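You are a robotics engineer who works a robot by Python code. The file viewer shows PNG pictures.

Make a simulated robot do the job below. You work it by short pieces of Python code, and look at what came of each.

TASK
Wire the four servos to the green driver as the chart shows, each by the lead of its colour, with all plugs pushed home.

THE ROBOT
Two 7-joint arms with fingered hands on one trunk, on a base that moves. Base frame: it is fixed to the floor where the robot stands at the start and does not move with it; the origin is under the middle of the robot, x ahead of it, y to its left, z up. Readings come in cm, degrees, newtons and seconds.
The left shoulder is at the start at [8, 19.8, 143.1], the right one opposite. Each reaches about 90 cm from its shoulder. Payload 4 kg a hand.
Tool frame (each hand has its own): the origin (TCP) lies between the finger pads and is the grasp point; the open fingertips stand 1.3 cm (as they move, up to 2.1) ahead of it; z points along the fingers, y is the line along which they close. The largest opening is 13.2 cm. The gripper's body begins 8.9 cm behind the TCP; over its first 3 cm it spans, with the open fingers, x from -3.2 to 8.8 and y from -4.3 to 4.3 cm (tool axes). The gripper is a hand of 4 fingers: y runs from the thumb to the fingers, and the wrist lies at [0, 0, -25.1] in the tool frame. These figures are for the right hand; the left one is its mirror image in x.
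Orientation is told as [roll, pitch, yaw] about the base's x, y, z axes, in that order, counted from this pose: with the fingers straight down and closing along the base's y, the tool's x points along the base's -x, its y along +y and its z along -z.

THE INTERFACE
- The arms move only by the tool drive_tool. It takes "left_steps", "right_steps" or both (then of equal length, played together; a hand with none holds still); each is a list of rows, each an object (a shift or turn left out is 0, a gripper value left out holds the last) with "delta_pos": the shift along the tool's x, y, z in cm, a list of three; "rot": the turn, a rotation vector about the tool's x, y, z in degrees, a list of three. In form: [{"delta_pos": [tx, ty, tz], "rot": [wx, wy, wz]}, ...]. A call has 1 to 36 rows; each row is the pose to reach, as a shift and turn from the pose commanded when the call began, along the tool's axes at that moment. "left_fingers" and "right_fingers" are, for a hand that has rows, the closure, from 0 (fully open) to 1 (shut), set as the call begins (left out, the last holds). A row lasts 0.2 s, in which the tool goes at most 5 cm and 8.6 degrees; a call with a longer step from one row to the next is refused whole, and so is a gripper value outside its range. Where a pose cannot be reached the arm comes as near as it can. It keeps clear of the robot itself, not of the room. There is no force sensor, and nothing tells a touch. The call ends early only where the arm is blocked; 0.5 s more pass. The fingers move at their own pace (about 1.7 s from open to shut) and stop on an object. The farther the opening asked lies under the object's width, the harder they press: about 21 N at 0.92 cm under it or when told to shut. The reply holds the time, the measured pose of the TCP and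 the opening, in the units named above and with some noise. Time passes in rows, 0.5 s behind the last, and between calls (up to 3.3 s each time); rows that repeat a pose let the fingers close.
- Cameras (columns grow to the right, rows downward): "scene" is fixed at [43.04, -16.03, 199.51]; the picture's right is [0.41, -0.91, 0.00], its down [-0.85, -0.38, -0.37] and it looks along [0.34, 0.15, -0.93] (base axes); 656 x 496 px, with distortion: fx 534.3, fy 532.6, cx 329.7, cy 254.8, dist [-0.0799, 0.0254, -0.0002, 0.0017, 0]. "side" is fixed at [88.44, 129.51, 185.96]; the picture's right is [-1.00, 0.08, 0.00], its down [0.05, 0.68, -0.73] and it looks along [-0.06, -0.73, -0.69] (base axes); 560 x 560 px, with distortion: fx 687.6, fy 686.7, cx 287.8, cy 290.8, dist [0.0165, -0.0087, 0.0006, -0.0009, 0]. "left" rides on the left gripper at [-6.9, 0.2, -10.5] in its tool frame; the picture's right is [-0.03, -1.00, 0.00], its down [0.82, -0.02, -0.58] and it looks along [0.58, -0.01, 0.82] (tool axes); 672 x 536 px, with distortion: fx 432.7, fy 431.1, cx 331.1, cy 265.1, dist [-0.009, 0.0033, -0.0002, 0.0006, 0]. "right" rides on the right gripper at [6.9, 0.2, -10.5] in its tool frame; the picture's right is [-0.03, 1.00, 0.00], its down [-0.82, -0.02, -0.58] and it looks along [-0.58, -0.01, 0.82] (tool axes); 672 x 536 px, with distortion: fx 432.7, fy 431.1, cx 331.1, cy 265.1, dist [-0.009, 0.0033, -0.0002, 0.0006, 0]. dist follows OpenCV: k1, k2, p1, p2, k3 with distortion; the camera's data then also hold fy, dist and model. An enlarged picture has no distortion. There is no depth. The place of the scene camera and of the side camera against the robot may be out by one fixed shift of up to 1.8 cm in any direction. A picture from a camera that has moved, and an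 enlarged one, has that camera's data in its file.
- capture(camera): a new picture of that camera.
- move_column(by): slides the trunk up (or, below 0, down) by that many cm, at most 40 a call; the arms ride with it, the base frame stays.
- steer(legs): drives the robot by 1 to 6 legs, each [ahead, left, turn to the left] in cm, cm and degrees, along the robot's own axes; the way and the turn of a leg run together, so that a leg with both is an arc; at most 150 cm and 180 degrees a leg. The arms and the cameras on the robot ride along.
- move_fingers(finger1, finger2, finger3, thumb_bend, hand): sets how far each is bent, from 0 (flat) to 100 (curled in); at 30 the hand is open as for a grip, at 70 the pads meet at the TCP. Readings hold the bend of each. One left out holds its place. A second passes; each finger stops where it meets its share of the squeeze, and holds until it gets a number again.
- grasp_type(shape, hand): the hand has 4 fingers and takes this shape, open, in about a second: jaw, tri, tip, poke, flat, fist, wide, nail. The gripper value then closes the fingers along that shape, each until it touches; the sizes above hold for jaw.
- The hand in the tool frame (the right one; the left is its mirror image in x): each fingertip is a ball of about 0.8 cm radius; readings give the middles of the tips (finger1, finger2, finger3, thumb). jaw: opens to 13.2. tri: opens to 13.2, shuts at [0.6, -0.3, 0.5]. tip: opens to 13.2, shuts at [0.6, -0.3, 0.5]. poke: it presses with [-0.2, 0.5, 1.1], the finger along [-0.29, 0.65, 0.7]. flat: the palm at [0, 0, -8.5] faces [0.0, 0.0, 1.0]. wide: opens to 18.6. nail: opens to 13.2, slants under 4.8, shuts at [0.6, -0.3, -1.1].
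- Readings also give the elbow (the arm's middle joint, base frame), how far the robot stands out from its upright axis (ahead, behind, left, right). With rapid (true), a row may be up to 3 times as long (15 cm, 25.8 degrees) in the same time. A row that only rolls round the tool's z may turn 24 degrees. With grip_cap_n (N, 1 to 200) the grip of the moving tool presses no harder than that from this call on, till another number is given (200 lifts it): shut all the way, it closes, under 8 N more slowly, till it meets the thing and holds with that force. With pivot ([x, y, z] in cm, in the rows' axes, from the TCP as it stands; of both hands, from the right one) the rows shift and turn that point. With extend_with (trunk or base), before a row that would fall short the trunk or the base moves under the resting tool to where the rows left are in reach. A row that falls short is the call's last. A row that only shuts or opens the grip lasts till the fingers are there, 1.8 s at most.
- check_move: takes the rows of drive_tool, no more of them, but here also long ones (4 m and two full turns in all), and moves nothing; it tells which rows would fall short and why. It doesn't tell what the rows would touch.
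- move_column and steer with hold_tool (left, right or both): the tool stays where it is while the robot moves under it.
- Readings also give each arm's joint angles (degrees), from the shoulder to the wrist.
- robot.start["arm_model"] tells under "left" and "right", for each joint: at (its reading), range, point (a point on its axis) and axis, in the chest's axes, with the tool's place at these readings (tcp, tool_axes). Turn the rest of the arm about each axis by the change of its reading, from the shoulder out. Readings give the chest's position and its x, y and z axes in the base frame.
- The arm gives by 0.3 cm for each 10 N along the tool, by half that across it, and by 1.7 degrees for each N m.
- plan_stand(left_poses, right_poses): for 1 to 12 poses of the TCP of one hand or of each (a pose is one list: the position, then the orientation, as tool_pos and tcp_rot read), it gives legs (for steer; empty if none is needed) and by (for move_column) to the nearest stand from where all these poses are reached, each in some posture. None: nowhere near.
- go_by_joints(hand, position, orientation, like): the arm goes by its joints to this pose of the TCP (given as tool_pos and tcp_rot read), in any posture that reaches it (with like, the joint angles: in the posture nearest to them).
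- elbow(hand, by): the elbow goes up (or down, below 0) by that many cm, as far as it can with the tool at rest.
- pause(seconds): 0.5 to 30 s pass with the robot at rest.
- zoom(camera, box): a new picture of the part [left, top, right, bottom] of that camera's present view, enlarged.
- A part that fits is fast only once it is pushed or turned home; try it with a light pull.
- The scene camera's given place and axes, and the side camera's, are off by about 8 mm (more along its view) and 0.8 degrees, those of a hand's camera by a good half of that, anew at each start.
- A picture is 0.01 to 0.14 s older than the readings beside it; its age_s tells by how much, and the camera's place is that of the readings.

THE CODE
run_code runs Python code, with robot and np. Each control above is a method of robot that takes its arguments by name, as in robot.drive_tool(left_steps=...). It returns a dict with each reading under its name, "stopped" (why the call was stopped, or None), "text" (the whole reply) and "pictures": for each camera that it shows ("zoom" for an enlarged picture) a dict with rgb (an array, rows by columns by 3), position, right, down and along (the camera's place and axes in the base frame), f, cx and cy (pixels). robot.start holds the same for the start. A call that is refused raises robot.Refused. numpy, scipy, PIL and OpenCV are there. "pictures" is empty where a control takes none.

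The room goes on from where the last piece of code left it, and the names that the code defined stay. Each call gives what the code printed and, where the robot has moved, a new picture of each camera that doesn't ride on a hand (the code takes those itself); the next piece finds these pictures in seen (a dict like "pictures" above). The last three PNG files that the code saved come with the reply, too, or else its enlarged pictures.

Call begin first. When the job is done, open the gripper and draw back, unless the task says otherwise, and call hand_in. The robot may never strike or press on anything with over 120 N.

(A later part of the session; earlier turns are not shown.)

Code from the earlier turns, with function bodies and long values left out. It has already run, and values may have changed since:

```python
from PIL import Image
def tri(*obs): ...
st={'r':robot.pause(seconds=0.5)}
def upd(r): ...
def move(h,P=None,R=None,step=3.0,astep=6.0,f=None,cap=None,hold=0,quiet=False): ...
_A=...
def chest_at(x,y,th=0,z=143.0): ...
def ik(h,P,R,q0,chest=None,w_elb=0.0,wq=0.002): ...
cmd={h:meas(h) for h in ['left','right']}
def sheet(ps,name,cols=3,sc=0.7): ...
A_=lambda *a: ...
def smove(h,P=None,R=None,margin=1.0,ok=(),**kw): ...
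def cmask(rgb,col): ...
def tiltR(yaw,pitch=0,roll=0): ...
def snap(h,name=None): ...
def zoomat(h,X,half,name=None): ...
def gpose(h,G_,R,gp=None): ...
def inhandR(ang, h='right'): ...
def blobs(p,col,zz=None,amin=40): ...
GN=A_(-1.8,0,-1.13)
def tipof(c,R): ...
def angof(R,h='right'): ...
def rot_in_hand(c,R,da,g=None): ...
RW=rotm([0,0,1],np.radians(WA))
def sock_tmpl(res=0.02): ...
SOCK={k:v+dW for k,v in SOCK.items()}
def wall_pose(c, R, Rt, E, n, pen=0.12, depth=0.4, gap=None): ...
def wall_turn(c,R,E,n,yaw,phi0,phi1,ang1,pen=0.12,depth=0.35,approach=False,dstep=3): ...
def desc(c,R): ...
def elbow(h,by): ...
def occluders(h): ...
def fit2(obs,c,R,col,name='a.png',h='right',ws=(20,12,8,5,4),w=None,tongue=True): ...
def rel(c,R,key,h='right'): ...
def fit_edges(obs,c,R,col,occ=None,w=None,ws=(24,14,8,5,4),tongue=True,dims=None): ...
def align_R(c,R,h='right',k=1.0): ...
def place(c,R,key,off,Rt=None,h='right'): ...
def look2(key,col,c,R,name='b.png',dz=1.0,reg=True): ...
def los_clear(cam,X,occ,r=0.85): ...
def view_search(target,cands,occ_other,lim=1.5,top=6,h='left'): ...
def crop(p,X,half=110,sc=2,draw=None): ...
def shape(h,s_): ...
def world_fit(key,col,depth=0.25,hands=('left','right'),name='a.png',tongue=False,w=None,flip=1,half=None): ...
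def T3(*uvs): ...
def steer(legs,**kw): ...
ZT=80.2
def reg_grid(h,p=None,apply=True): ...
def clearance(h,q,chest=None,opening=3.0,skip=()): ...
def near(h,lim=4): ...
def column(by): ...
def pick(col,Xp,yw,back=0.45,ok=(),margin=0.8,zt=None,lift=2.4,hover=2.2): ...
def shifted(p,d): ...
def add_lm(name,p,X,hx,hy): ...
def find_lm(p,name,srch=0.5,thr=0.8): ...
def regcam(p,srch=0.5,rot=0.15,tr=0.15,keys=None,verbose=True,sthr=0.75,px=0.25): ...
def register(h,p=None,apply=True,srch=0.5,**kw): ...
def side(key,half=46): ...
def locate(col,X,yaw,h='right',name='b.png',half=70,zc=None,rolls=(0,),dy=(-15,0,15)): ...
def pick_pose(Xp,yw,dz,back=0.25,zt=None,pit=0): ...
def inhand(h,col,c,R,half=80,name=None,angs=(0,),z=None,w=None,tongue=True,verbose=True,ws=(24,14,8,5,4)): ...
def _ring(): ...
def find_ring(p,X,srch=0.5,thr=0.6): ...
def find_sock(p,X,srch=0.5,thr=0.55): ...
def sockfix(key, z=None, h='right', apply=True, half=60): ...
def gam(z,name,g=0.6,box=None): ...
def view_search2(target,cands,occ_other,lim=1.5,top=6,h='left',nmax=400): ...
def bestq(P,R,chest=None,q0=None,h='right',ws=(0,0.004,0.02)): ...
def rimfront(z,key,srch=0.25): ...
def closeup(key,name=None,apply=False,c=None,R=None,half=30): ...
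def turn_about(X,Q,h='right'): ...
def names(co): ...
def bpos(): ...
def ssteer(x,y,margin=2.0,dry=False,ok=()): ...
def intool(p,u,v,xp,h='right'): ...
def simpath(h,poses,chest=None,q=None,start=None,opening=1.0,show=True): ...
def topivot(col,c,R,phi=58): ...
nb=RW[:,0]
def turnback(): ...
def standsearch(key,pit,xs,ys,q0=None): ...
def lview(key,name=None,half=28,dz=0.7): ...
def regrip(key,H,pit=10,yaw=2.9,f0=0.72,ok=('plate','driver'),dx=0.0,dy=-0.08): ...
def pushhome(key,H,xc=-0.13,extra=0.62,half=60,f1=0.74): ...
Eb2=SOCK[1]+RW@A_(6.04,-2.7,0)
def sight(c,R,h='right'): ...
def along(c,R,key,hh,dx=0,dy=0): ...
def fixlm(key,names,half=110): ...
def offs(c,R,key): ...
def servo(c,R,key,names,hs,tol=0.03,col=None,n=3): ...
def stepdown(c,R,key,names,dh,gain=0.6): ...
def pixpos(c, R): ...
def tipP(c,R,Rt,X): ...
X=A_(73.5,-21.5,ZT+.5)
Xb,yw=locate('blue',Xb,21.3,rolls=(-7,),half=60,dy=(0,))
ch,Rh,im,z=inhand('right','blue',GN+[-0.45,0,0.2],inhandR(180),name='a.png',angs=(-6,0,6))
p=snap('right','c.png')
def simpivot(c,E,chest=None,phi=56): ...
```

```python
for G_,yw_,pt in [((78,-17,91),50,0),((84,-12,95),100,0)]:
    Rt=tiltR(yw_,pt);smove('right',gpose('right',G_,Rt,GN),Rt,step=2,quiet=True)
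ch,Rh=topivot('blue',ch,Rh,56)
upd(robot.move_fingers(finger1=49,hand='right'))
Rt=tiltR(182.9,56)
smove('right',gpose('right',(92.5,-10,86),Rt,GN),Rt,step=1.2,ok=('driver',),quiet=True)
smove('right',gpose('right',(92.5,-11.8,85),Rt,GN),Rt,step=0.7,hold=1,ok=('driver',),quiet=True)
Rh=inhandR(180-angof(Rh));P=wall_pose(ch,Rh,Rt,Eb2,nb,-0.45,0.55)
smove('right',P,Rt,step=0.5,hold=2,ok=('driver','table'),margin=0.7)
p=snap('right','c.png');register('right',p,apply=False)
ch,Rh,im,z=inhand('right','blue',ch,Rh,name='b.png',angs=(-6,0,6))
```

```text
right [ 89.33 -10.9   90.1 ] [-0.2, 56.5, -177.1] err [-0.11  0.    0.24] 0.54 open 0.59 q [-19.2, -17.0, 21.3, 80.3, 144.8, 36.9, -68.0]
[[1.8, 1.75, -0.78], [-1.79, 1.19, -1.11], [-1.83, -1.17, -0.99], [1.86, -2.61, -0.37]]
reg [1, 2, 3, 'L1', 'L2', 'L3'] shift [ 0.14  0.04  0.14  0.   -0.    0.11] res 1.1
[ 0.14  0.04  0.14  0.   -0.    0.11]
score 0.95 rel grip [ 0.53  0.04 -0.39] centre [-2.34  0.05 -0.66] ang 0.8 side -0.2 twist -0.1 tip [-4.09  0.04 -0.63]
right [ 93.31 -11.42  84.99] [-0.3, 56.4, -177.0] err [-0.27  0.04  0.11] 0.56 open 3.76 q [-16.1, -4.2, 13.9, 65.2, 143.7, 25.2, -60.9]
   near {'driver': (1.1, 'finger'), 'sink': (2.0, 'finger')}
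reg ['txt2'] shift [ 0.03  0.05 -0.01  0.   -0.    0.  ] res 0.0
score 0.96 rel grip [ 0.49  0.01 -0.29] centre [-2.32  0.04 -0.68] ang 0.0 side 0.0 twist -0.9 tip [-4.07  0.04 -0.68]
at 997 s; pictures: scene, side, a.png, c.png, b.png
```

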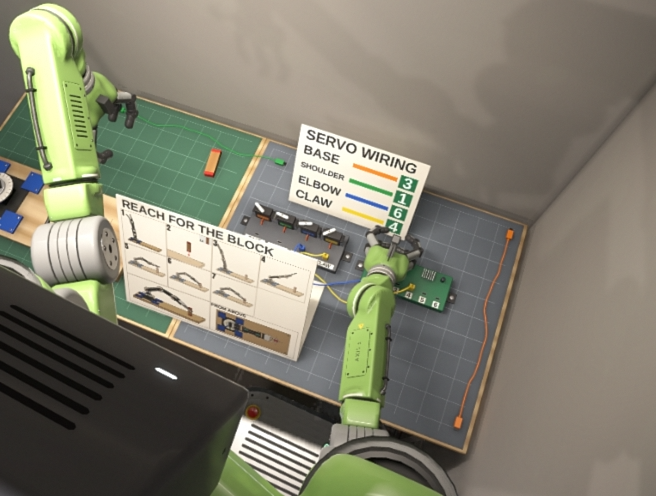

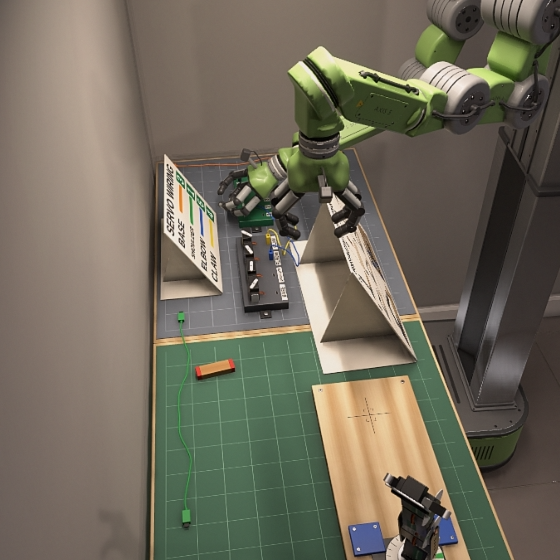

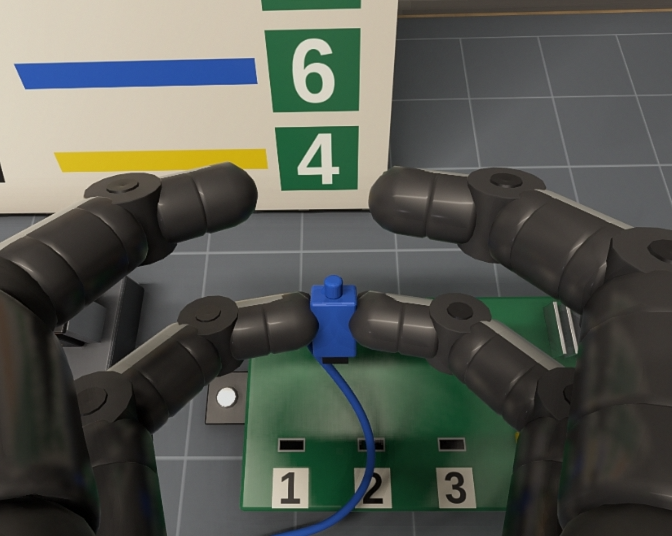

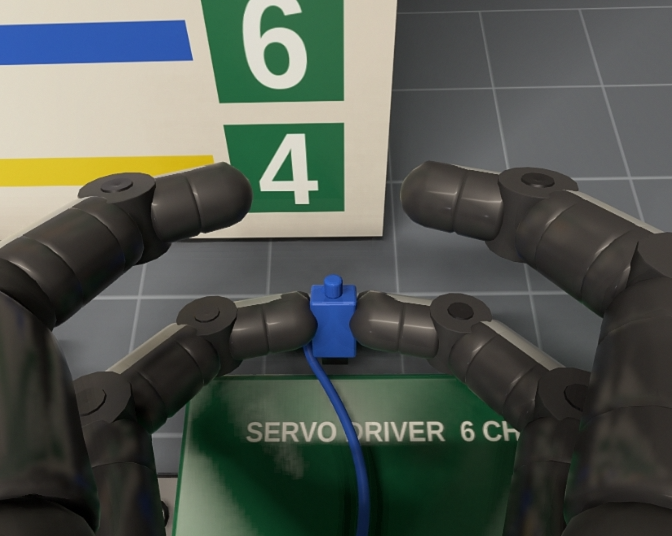

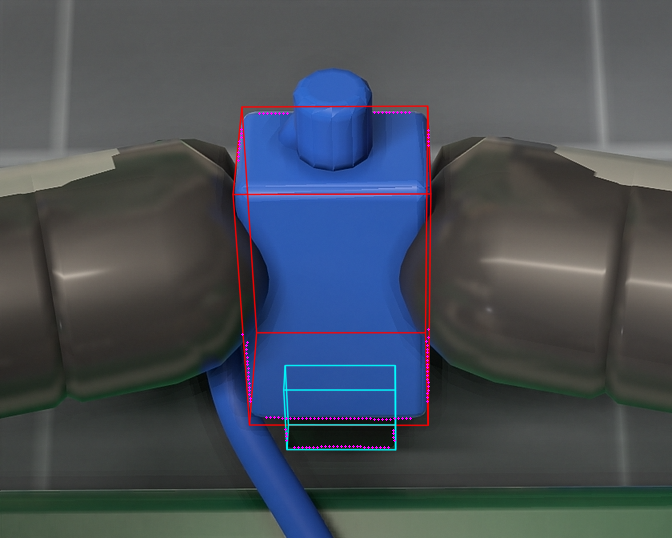

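```python
Eb3=SOCK[1]+RW@A_(6.04,-3.4,0);Rh=inhandR(180-angof(Rh))
smove('right',wall_pose(ch,Rh,Rt,Eb3,nb,-0.35,0.55),Rt,step=0.5,hold=1,ok=('driver','table'),margin=0.7)
c2,R2=wall_turn(ch,Rh,Eb3,nb,182.9,56,54,18,depth=0.55,pen=0.06)
ch,Rh,i1,z=inhand('right','blue',c2,R2,angs=(-25,-12,0,10))
i2=snap('right')['rgb'];sheet([i1,i2],'b.png',2,1)
```

```text
right [ 93.19 -12.11  84.77] [-0.2, 56.3, -177.0] err [-0.35  0.06 -0.07] 0.42 open 3.76 q [-15.0, -4.9, 14.5, 65.2, 145.9, 24.5, -63.2]
   near {'driver': (1.0, 'finger'), 'sink': (1.4, 'finger')}
right [ 92.33 -12.19  85.  ] err [-0.22  0.03  0.07]
score 0.95 rel grip [ 0.46  0.01 -0.25] centre [-2.15  0.04 -0.55] ang 22.7 side 0.9 twist 0.1 tip [-3.77  0.07  0.12]
at 1000 s; pictures: scene, side, b.png
```

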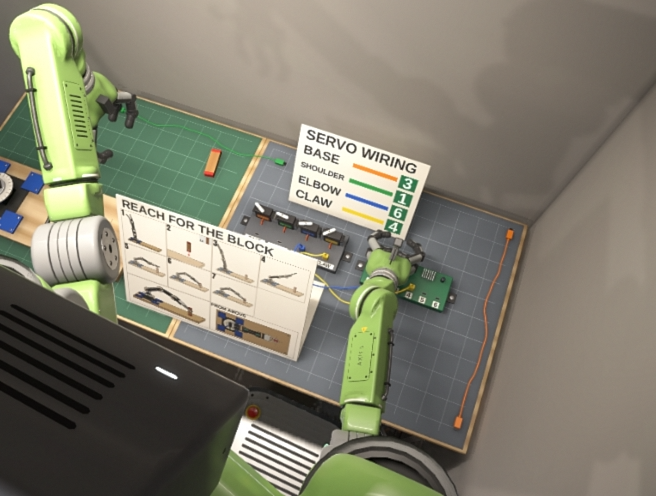

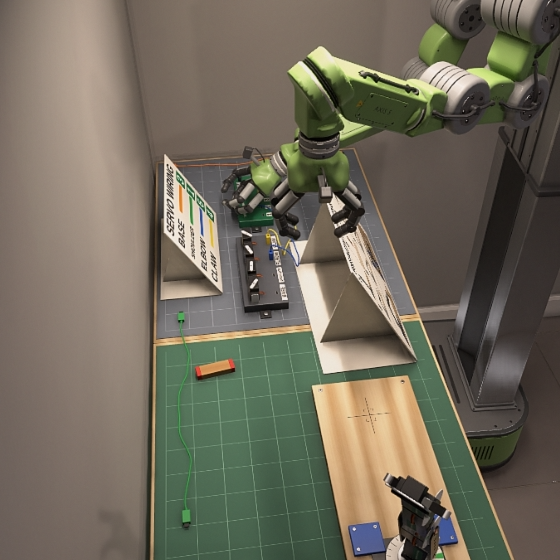

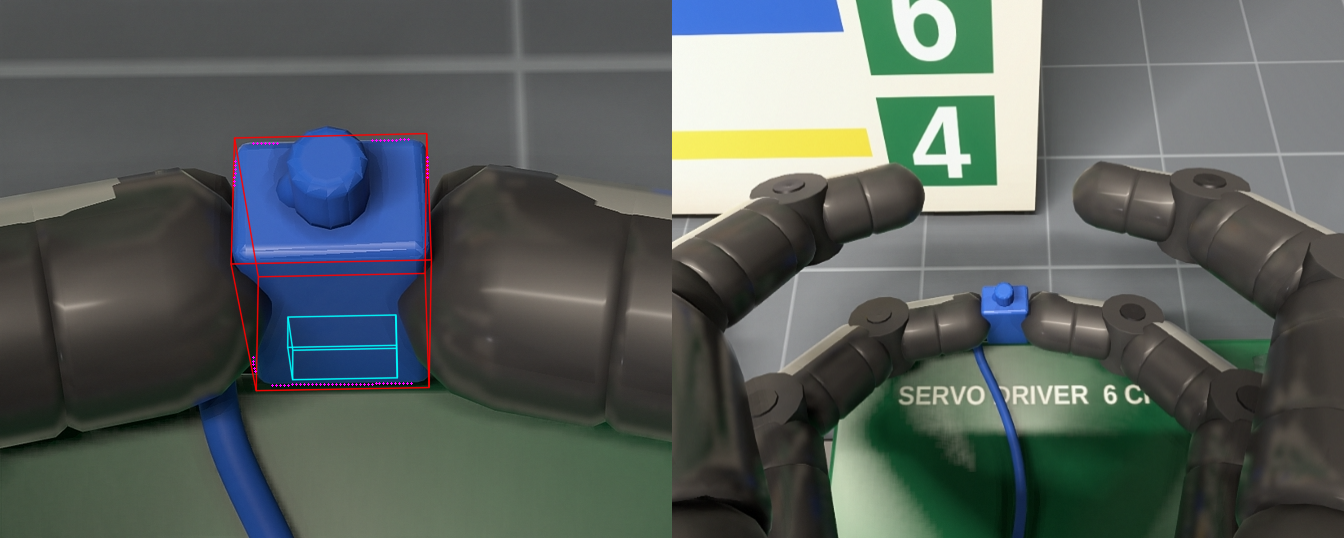

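```python
Rh=inhandR(180-angof(Rh))
c2,R2=wall_turn(ch,Rh,Eb3,nb,182.9,54,48,42,depth=0.5,pen=0.06)
c2,R2=wall_turn(c2,R2,Eb3,nb,182.9,48,22,79,depth=0.45,pen=0.08)
move('right',cmd['right'][0]+nb*0.5,hold=0,quiet=True);move('right',cmd['right'][0]+[0,0,3],step=1,hold=2,quiet=True)
ch,Rh,i1,z=inhand('right','blue',c2,R2,angs=(-15,-8,0,8,15))
i2=snap('right')['rgb'];sheet([i1,i2],'b.png',2,1)
```

```text
right [ 91.73 -12.2   84.62] err [-0.23  0.05 -0.15]
right [ 91.43 -12.23  83.87] err [-0.22  0.04  0.12]
score 0.52 rel grip [ 0.42  0.1  -0.68] centre [-1.15  0.05 -0.64] ang 88.7 side -0.0 twist 0.2 tip [-1.2   0.05  1.11]
at 1007 s; pictures: scene, side, b.png
```

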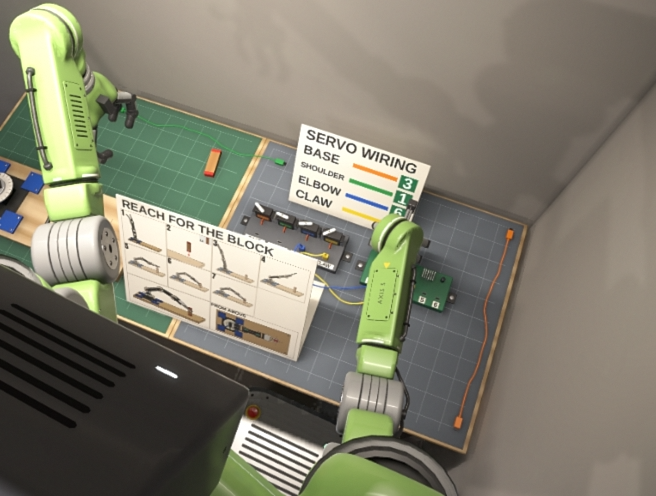

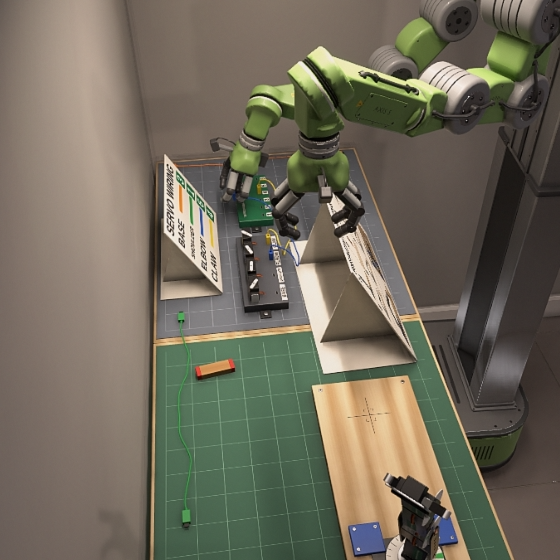

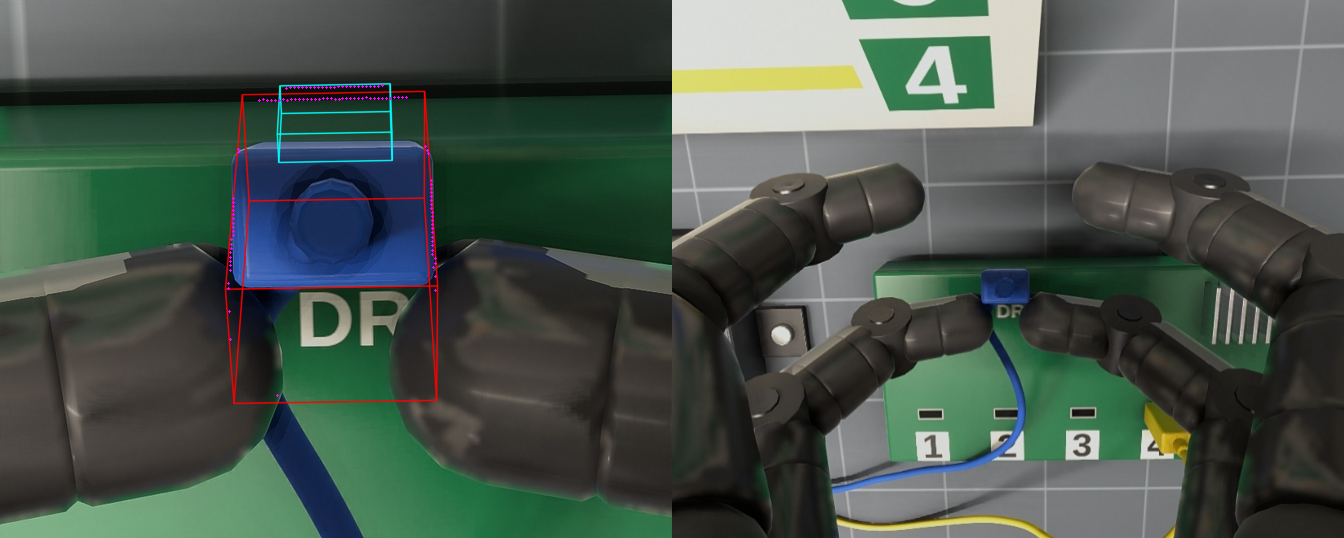

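```python
Rt=tiltR(182.9,15)
smove('right',gpose('right',(84,-11.5,86.5),Rt,GN),Rt,step=1.5,quiet=True,ok=('driver',))
smove('right',gpose('right',(75,-14,85),Rt,GN),Rt,step=1.5,quiet=True,ok=('driver',))
smove('right',gpose('right',(73,-17,82.6),Rt,GN),Rt,step=1.0,quiet=True,ok=('table',),hold=1)
p=snap('right','a.png');z=zoomat('right',cmd['right'][0]+cmd['right'][1]@GN,80);gam(z,'b.png')
```

```text
at 1012 s; pictures: scene, side, a.png, b.png
```

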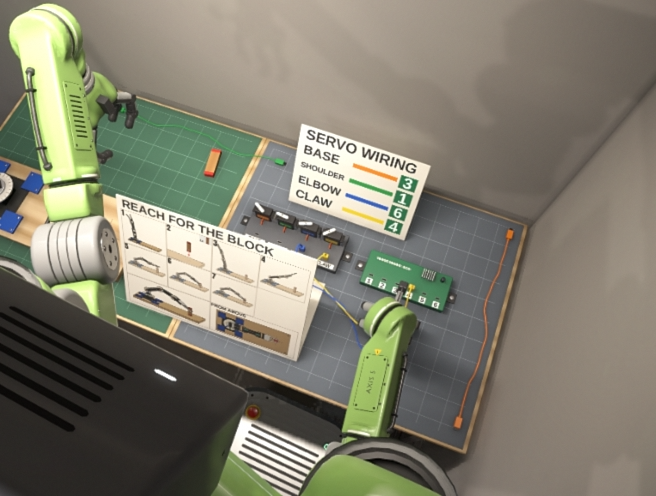

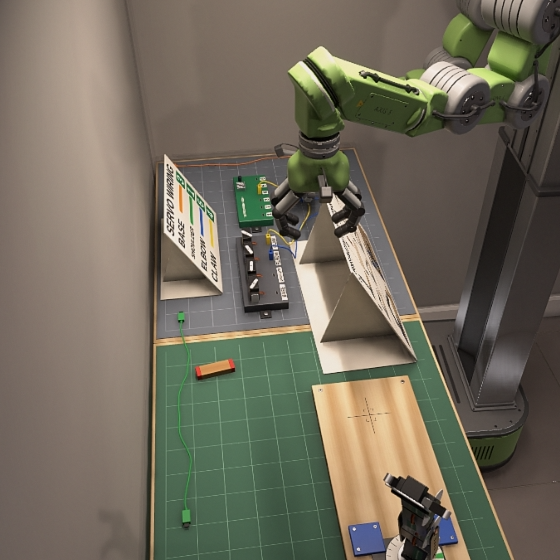

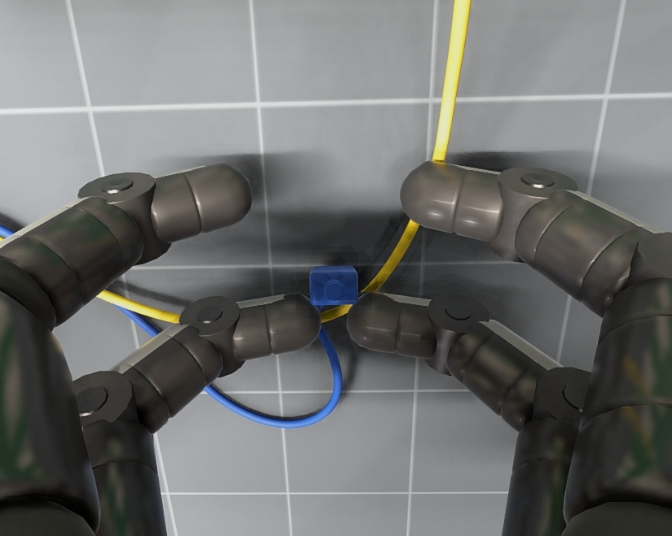

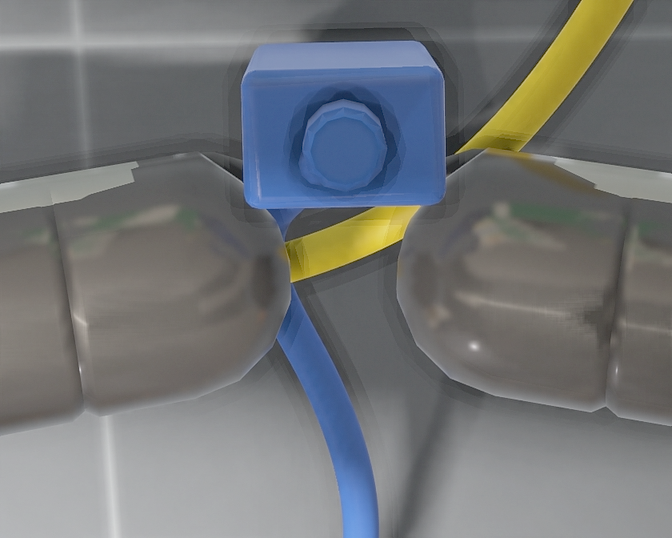

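```python
Rt=tiltR(205,15)
smove('right',gpose('right',(71,-18.5,84),Rt,GN),Rt,step=1.0,quiet=True,ok=('table',))
smove('right',gpose('right',(67.5,-22,83.2),Rt,GN),Rt,step=1.0,quiet=True,ok=('table',),hold=1)
i1=snap('right')['rgb']
Rt=tiltR(205,8);move('right',gpose('right',(67.3,-22.2,81.9),Rt,GN),Rt,step=0.5,quiet=True)
move('right',gpose('right',(68.0,-21.9,81.5),Rt,GN),Rt,step=0.3,quiet=True)
move('right',f=0.76,hold=6,quiet=True);move('right',cmd['right'][0]+[0,0,4],step=1,hold=2,quiet=True)
p=snap('right');sheet([i1,p['rgb']],'a.png',2,1);print(blobs(p,'blue'))
```

```text
[(array([71.34, -9.57, 80.67]), 110), (array([ 74.68, -17.35,  80.67]), 246), (array([ 73.08, -17.01,  80.67]), 89)]
at 1021 s; pictures: scene, side, a.png
```

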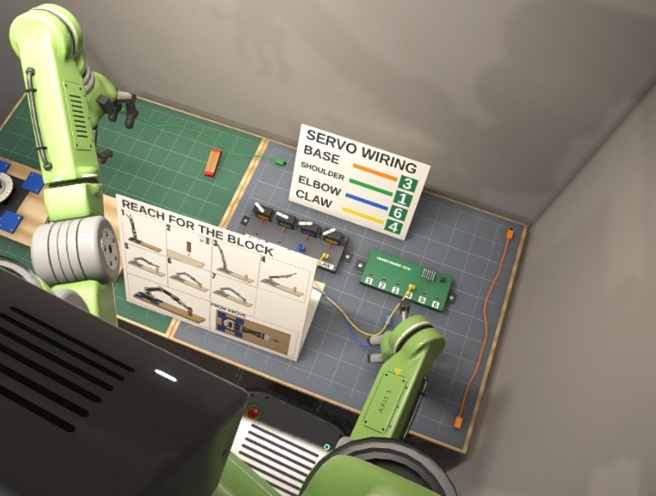

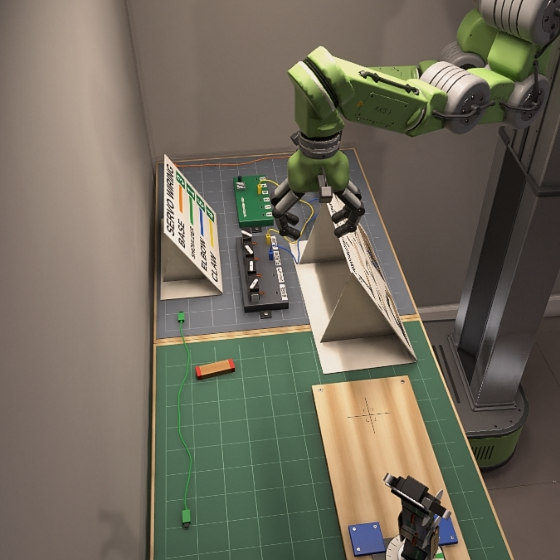

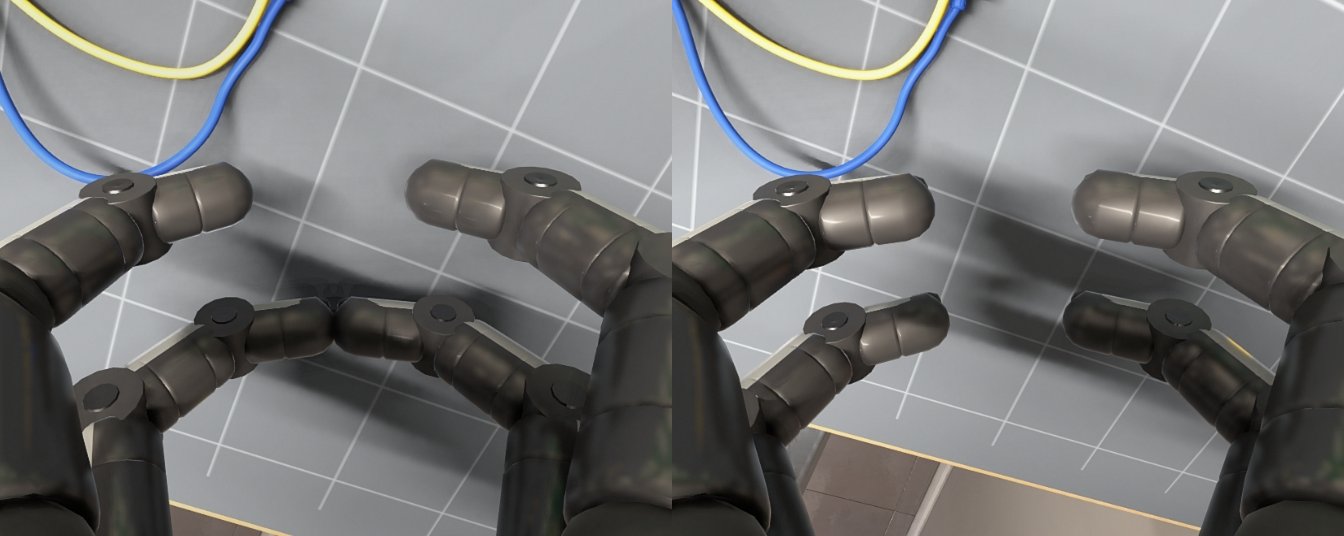

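```python
smove('right',(70,-20,92),tiltR(150,0),step=2,quiet=True)
smove('right',(73,-19,92),tiltR(70,0),step=2,quiet=True)
smove('right',(76,-18,91),tiltR(2.9,10),f=0.4,step=2,hold=4)
p=snap('right','a.png');register('right',p,rot=0.3);print(blobs(p,'blue'))
```

```text
right [ 75.75 -17.98  91.01] [0.1, 9.8, 2.9] err [-0.25  0.02  0.01] 0.22 open 7.9 q [-5.9, -3.7, 30.0, 76.0, 121.6, 146.6, 34.0]
reg [2, 3, 5, 6, 'L2', 'L3', 'L4', 'L5', 'txt', 'txt2'] shift [-0.14  0.   -0.08  0.07 -0.11  0.02] res 0.5
[(array([ 75.48, -17.37,  80.67]), 100)]
at 1030 s; pictures: scene, side, a.png
```

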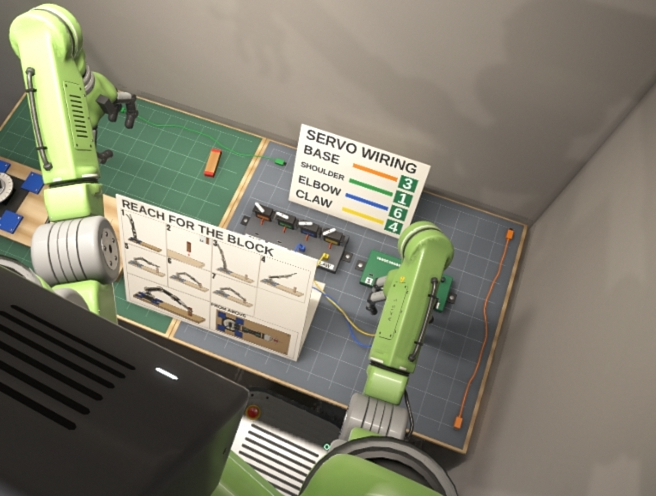

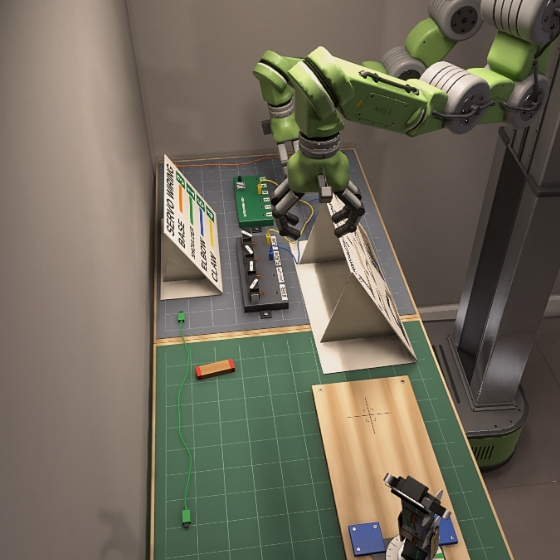

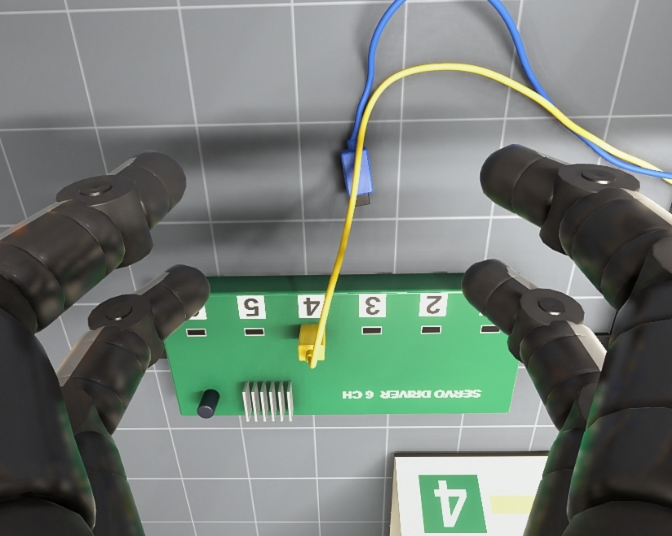

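```python
pA=snap('right')
move('right',cmd['right'][0]+cmd['right'][1][:,1]*-3.0,step=1.5,hold=4,quiet=True)
pB=snap('right','a.png')
def rowc(p,v,col,lo,hi):
    m=cmask(p['rgb'],col)[v,lo:hi];i=np.where(m)[0];return lo+i.mean() if len(i) else None
for v in range(85,330,20):
    a=rowc(pA,v,'yellow',290,400);b=rowc(pB,v-2,'yellow',340,480)
    if a and b: print(v,a,b,tri((pA,a,v),(pB,b,v-2))[0])
print(blobs(pB,'blue'));z=zoomat('right',A_(76.3,-17.3,80.7),60);gam(z,'b.png')
```

```text
85 379.5 444.0 [ 72.14 -15.98  80.18]
105 367.0 430.5 [ 73.03 -16.51  80.26]
125 362.5 424.5 [ 73.96 -16.66  80.16]
145 360.0 421.5 [ 74.87 -16.75  80.4 ]
205 350.0 413.5 [ 77.35 -17.17  82.32]
225 347.0 411.5 [ 78.1  -17.3   83.03]
245 342.5 408.0 [ 78.83 -17.49  83.72]
265 337.0 403.5 [ 79.54 -17.72  84.4 ]
285 331.0 397.5 [ 80.36 -17.96  84.8 ]
305 324.0 392.0 [ 80.96 -18.24  85.57]
325 311.0 371.6 [ 83.06 -18.89  84.01]
[]
at 1031 s; pictures: scene, side, a.png, b.png
```

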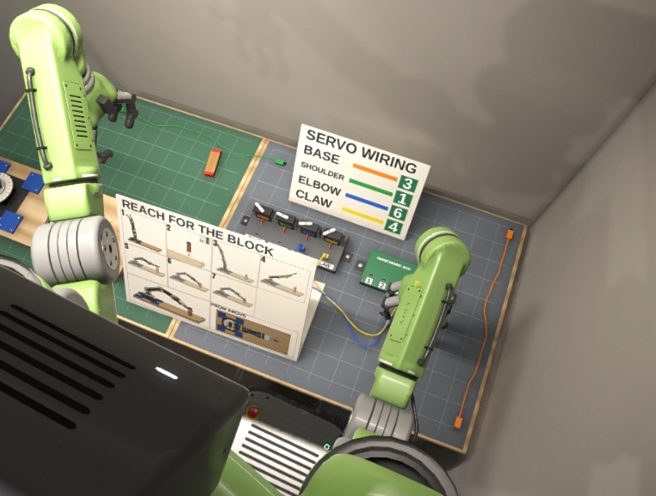

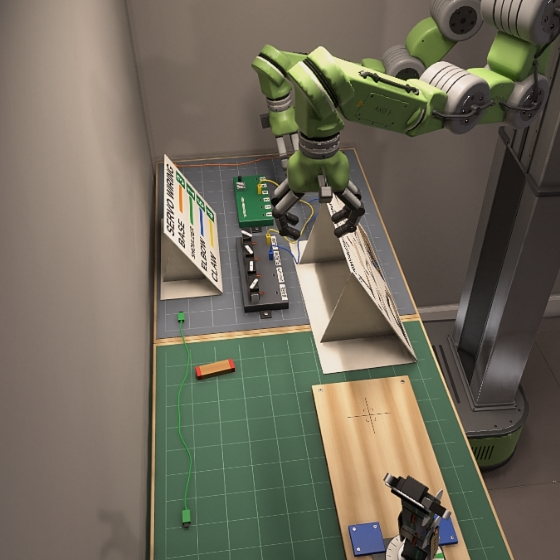

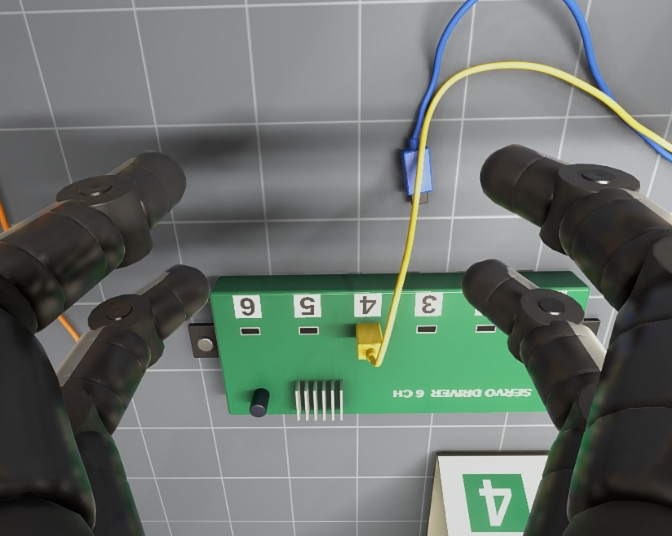

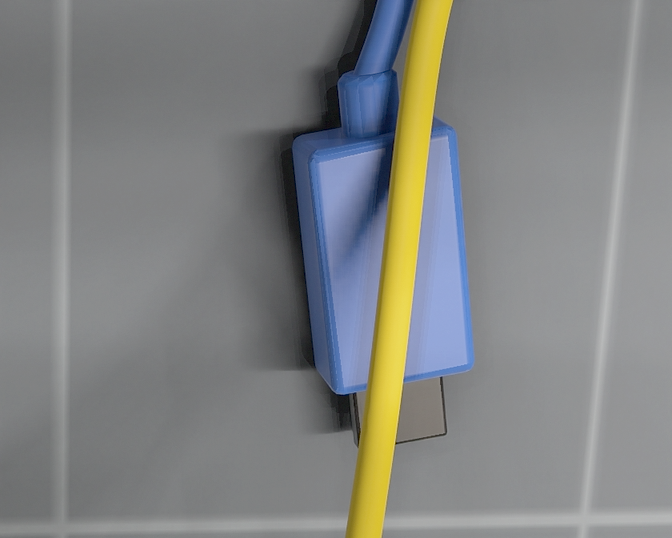

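```python
Rt=tiltR(2.9,0)
smove('right',(77.6,-15.2,89),Rt,f=0.45,step=1.5,hold=2,quiet=True)
smove('right',(77.6,-15.2,82.9),Rt,step=1.0,hold=1,quiet=True,ok=('table',))
i1=snap('right')['rgb']
smove('right',(77.6,-7.6,82.9),Rt,step=0.8,hold=1,ok=('table',),margin=0.8)
i2=snap('right')['rgb']
smove('right',(77.6,-10.5,82.9),Rt,step=0.8,quiet=True,ok=('table',),margin=0.8)
smove('right',(77,-11.5,89),Rt,step=1.0,quiet=True,ok=('table',),margin=0.8)
smove('right',(75,-17,89),Rt,step=1.5,hold=3,quiet=True)
p=snap('right');sheet([i1,i2,p['rgb']],'a.png',2,1)
```

```text
right [77.36 -7.62 82.96] [0.0, 0.2, 2.9] err [-0.24 -0.02  0.06] 0.2 open 7.24 q [-21.1, 4.3, 12.0, 74.6, 144.0, 110.9, 72.1]
   near {'card': (2.4, 'wrist'), 'plate': (1.9, 'finger'), 'driver': (1.7, 'finger'), 'table': (1.5, 'finger')}
at 1041 s; pictures: scene, side, a.png
```

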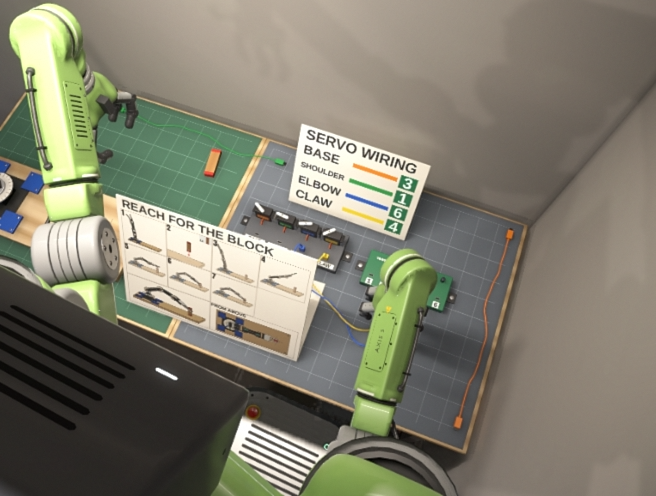

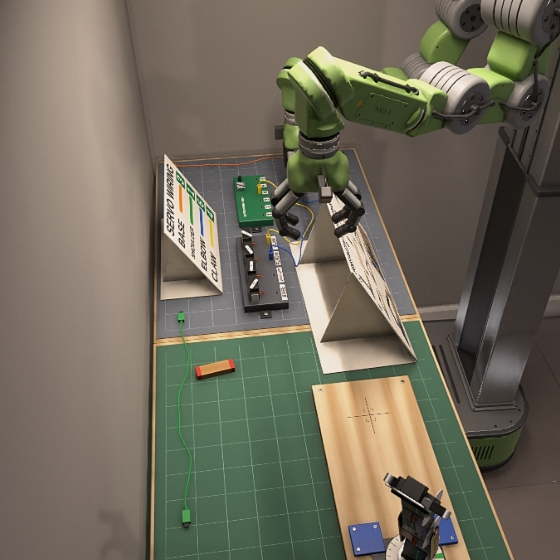

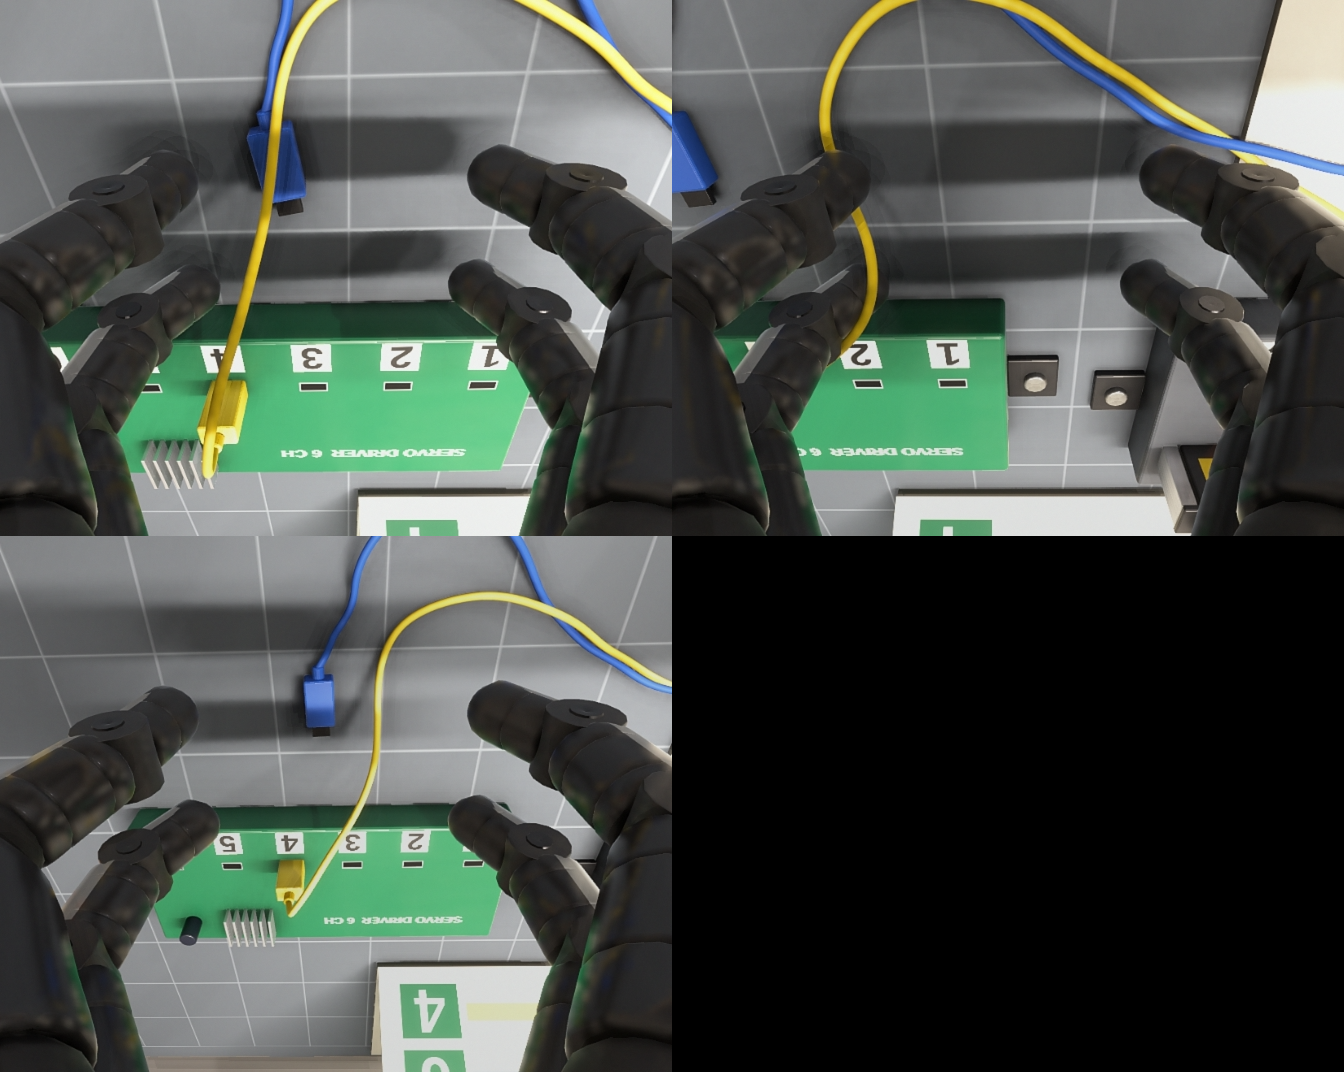

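```python
print(st['r']['text'][:1500] if 'text' in st['r'] else st['r'].keys())
names=[k for k,v in globals().items() if callable(v) and getattr(v,'__module__',None) in (None,'__main__',globals().get('__name__'))]
print(names)
snap('scene') if False else None
```

```text
time: 1041.4
left_tool_pos: [77.17, 41.85, 116.88]
left_tcp_rot: [0.1, 0.1, 89.7]
left_opening: 5.22
left_shape: nail
left_bend: [57.0, 57.0, 57.0, 40.0]
left_fingertips: [[-1.85, 3.35, -0.77], [1.8, 3.38, -0.8], [1.76, -3.37, -0.76], [-1.77, -3.39, -0.67]]
left_joint angles: [33.4, -3.3, 96.5, 25.1, 105.3, 164.6, -108.4]
left_elbow: [52.83, 26.07, 130.76]
right_tool_pos: [74.81, -16.86, 89.12]
right_tcp_rot: [0.1, 0.1, 3.1]
right_opening: 7.16
right_shape: nail
right_bend: [48.0, 48.0, 48.0, 48.0]
right_fingertips: [[1.79, 4.43, 0.48], [-1.75, 4.36, 0.56], [-1.82, -4.39, 0.44], [1.96, -4.34, 0.5]]
right_joint angles: [-8.0, -10.0, 23.6, 89.1, 133.8, 128.9, 48.7]
right_elbow: [44.18, -21.09, 110.87]
right joints allow a turn about the tool's z of: [120.0, -230.0]
trunk travel left (down, up): [-84.0, 0.0]
robot x, y, heading: [31.8, -2.47, -0.2]
stands out: [52.8, 27.5, 53.7, 27.5]
chest position: [32.23, -2.0, 143.1]
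chest axes: [[1.0, -0.0014, -0.0019], [0.0014, 1.0, -0.0008], [0.0019, 0.0008, 1.0]]
['save', 'ray', 'proj', 'tri', 'onz', 'rpy2R', 'R2rpy', 'upd', 'meas', 'rows_to', 'move', 'fk', 'rotm', 'chest_at', 'ik', 'chk', 'cap', 'zoom', 'steer', 'snap', 'sheet', 'refine_sock', 'camT', 'corr', 'sock', 'zoomat', 'corner', 'vline', 'cr', 'arm_spheres', 'overlay', 'd_tri', 'A_', 'quad', 'clearance', 'plan', 'smove', 'cmask', 'boundary', 'projN', 'sd_poly', 'sil_res', 'plugR', 'f', 'drawplug', 'look_pose', 'tiltR', 'gridX', 'find_cross', 'calibrate', 'repose', 'setpose', 'gpose', 'drawtips', 'campose_grid', 'totool', 'onplane', 'inhandR', 'fit_plug', 'desc', 'reposeL', 'blobs', 'fit_flat', 'inhand', 'colness', 'inpoly', 'sil_samples', 'finger_caps', 'fit_edges', 'locate', 'pick_pose', 'tipof', 'lowest', 'angof', '_fc', 'src_shape', 'path', 'gripc', 'rot_in_hand', 'roll', 'flow', '_as', 'rect_patch', 'sock_tmpl', 'find_sock', 'register', 'wall_pose', 'wall_turn', 'column', 'elbow', 'occluders', 'fit2', 'rel', 'align_R', 'place', 'look2', 'los_clear', 'view_search', 'crop', 'shape', 'world_fit', 'T3', 'reg_grid', 'near', 'pick', 'shifted', 'add_lm', 'find_lm', 'regcam', 'side', '_find_sock0', '_ring', 'find_ring', 'sockfix', 'gam', 'view_search2', 'bestq', 'rimfront', 'closeup', 'turn_about', 'names', 'bpos', 'ssteer', 'intool', 'simpath', 'topivot', 'turnback', 'standsearch', 'lview', 'regrip', 'pushhome', 'sight', 'along', 'fixlm', 'offs', 'servo', 'stepdown', 'pixpos', 'tipP', 'simpivot', 'rowc']
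at 1041 s; pictures: none, as the robot has not moved
```

```python
p1=snap('scene','a.png');p2=snap('side','b.png');p3=snap('right','c.png')
```

```text
Traceback (most recent call last):
  File "code200", line 1, in <module>
    p1=snap('scene','a.png');p2=snap('side','b.png');p3=snap('right','c.png')
  File "code26", line 11, in snap
    p=robot.capture(camera=h)['pictures'][h];p['cmd']=cmd[h];p['tool']=meas(h)
                                                      ~~~^^^
KeyError: 'scene'
at 1041 s; pictures: none, as the robot has not moved
```

```python
for c_,nm in (('scene','a.png'),('side','b.png')):
    Image.fromarray(robot.capture(camera=c_)['pictures'][c_]['rgb']).save(nm)
p3=snap('right','c.png')
```

```text
at 1041 s; pictures: a.png, b.png, c.png
```

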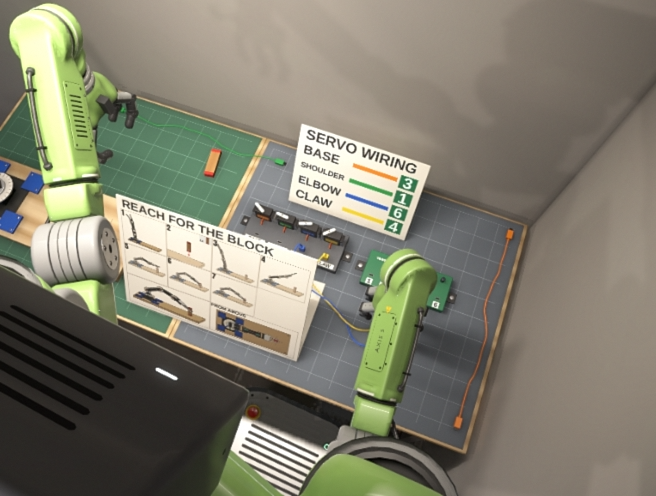

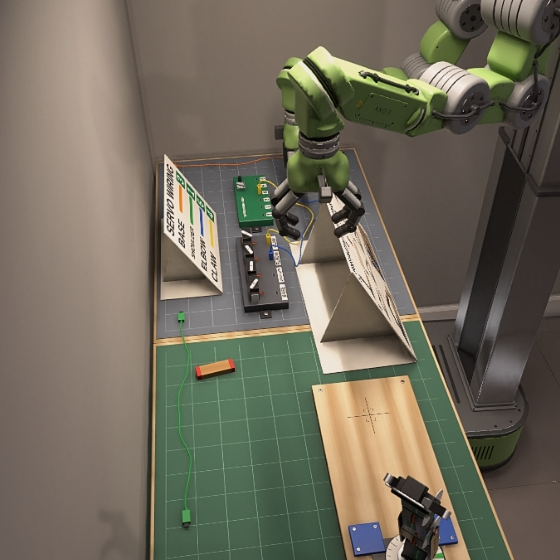

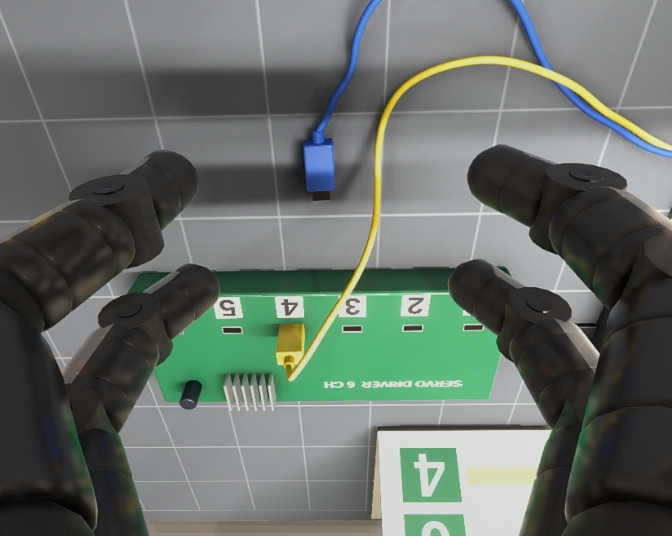

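```python
def optB(key,ang,hh=0.0,yaw=182.9):
    R_=inhandR(180-ang);c_=GN+R_[:,0]*0.45+R_[:,2]*0.0
    Rt=tiltR(yaw,90-ang)
    return SOCK[key]+[0,0,hh]-Rt@tipof(c_,R_),Rt
P,Rt=optB(6,10);print(P,Rt.round(2),(Rt@inhandR(170))[:,0])
rng=np.random.default_rng(0)
rg=_A['right'][5]
for bx,by,cz in [(32,-2,143),(28,0,143),(20,0,143),(20,0,130),(10,0,130),(10,0,120),(20,0,120),(15,-5,135),(15,-5,143),(5,-5,143)]:
    chs=chest_at(bx+.3,by,0,cz);sols=[]
    for k in range(10):
        q0=rng.uniform(rg[:,0],rg[:,1]) if k else np.array([-8,-10,23,89,133,128,-130.])
        q,e=ik('right',P,Rt,q0,chs,wq=0.0005)
        if e<0.05:
            c=clearance('right',q,chs,1.3);mn=min(((round(v[0],1),k_,v[1]) for k_,v in c.items() if k_ not in('driver','sink')))
            sols.append((q.round(0).tolist(),mn,round(float(np.minimum(q-rg[:,0],rg[:,1]-q).min()))))
    print(bx,by,cz,len(sols))
    for s_ in sols[:4]: print('   ',s_)
```

```text
[ 86.28 -25.2   86.17] [[ 0.17  0.05  0.98]
 [ 0.01 -1.    0.05]
 [ 0.98  0.   -0.17]] [-0. -0. -1.]
32 -2 143 1
    ([12.0, -11.0, 2.0, 68.0, 150.0, -30.0, -51.0], (2.9, 'table', 'box'), 14)
28 0 143 6
    ([15.0, -4.0, 2.0, 60.0, 146.0, -31.0, -47.0], (2.9, 'table', 'box'), 18)
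    ([15.0, -17.0, 47.0, 16.0, 161.0, -43.0, -58.0], (2.9, 'table', 'box'), 3)
    ([15.0, -7.0, 11.0, 55.0, 148.0, -32.0, -48.0], (2.9, 'table', 'box'), 16)
    ([15.0, -1.0, -4.0, 64.0, 145.0, -31.0, -46.0], (2.9, 'table', 'box'), 19)
20 0 143 9
    ([11.0, 15.0, -4.0, 44.0, 158.0, -33.0, -57.0], (2.9, 'table', 'box'), 6)
    ([11.0, 17.0, -7.0, 45.0, 157.0, -33.0, -56.0], (2.9, 'table', 'box'), 7)
    ([11.0, 18.0, -10.0, 47.0, 157.0, -33.0, -56.0], (2.9, 'table', 'box'), 7)
    ([11.0, 11.0, 7.0, 35.0, 160.0, -35.0, -58.0], (2.9, 'table', 'box'), 4)
20 0 130 7
    ([11.0, -24.0, 61.0, 34.0, 124.0, -19.0, -28.0], (2.9, 'table', 'box'), 32)
    ([11.0, -25.0, 70.0, 23.0, -56.0, 21.0, 131.0], (2.9, 'table', 'box'), 21)
    ([11.0, 5.0, -10.0, 90.0, 71.0, -18.0, 26.0], (2.9, 'table', 'box'), 16)
    ([11.0, -4.0, 10.0, 79.0, 75.0, -17.0, 22.0], (2.9, 'table', 'box'), 36)
10 0 130 6
    ([9.0, 7.0, 37.0, 28.0, 130.0, -16.0, -35.0], (2.9, 'table', 'box'), 26)
    ([9.0, 22.0, -5.0, 63.0, 92.0, -13.0, 2.0], (2.9, 'table', 'box'), 21)
    ([9.0, 6.0, 40.0, 23.0, 135.0, -18.0, -39.0], (2.9, 'table', 'box'), 21)
    ([9.0, 7.0, 36.0, 29.0, 128.0, -16.0, -33.0], (2.9, 'table', 'box'), 27)
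10 0 120 10
    ([9.0, -6.0, 78.0, 3.0, 114.0, -14.0, -19.0], (2.9, 'table', 'box'), 1)
    ([9.0, -7.0, 73.0, 14.0, 96.0, -13.0, -1.0], (2.9, 'table', 'box'), 12)
    ([9.0, -6.0, 78.0, 3.0, -73.0, 14.0, 153.0], (2.9, 'table', 'box'), 1)
    ([9.0, 28.0, -21.0, 93.0, 37.0, -27.0, 66.0], (2.9, 'table', 'box'), 5)
20 0 120 6
    ([11.0, -40.0, 94.0, 24.0, 99.0, -16.0, -4.0], (2.9, 'table', 'box'), 1)
    ([11.0, -2.0, 5.0, 102.0, 39.0, -32.0, 68.0], (2.9, 'table', 'box'), 31)
    ([11.0, -40.0, 92.0, 26.0, -92.0, 16.0, 171.0], (2.9, 'table', 'box'), 1)
    ([11.0, -31.0, 64.0, 58.0, 56.0, -21.0, 43.0], (2.9, 'table', 'box'), 31)
15 -5 135 7
    ([3.0, 7.0, 10.0, 54.0, 149.0, -11.0, -55.0], (2.9, 'table', 'box'), 15)
    ([3.0, -0.0, 32.0, 35.0, -26.0, 17.0, 106.0], (2.9, 'table', 'box'), 33)
    ([3.0, 7.0, 11.0, 54.0, 149.0, -11.0, -55.0], (2.9, 'table', 'box'), 15)
    ([3.0, -2.0, 39.0, 26.0, -24.0, 19.0, 102.0], (2.9, 'table', 'box'), 24)
15 -5 143 0
5 -5 143 0
at 1041 s; pictures: none, as the robot has not moved
```

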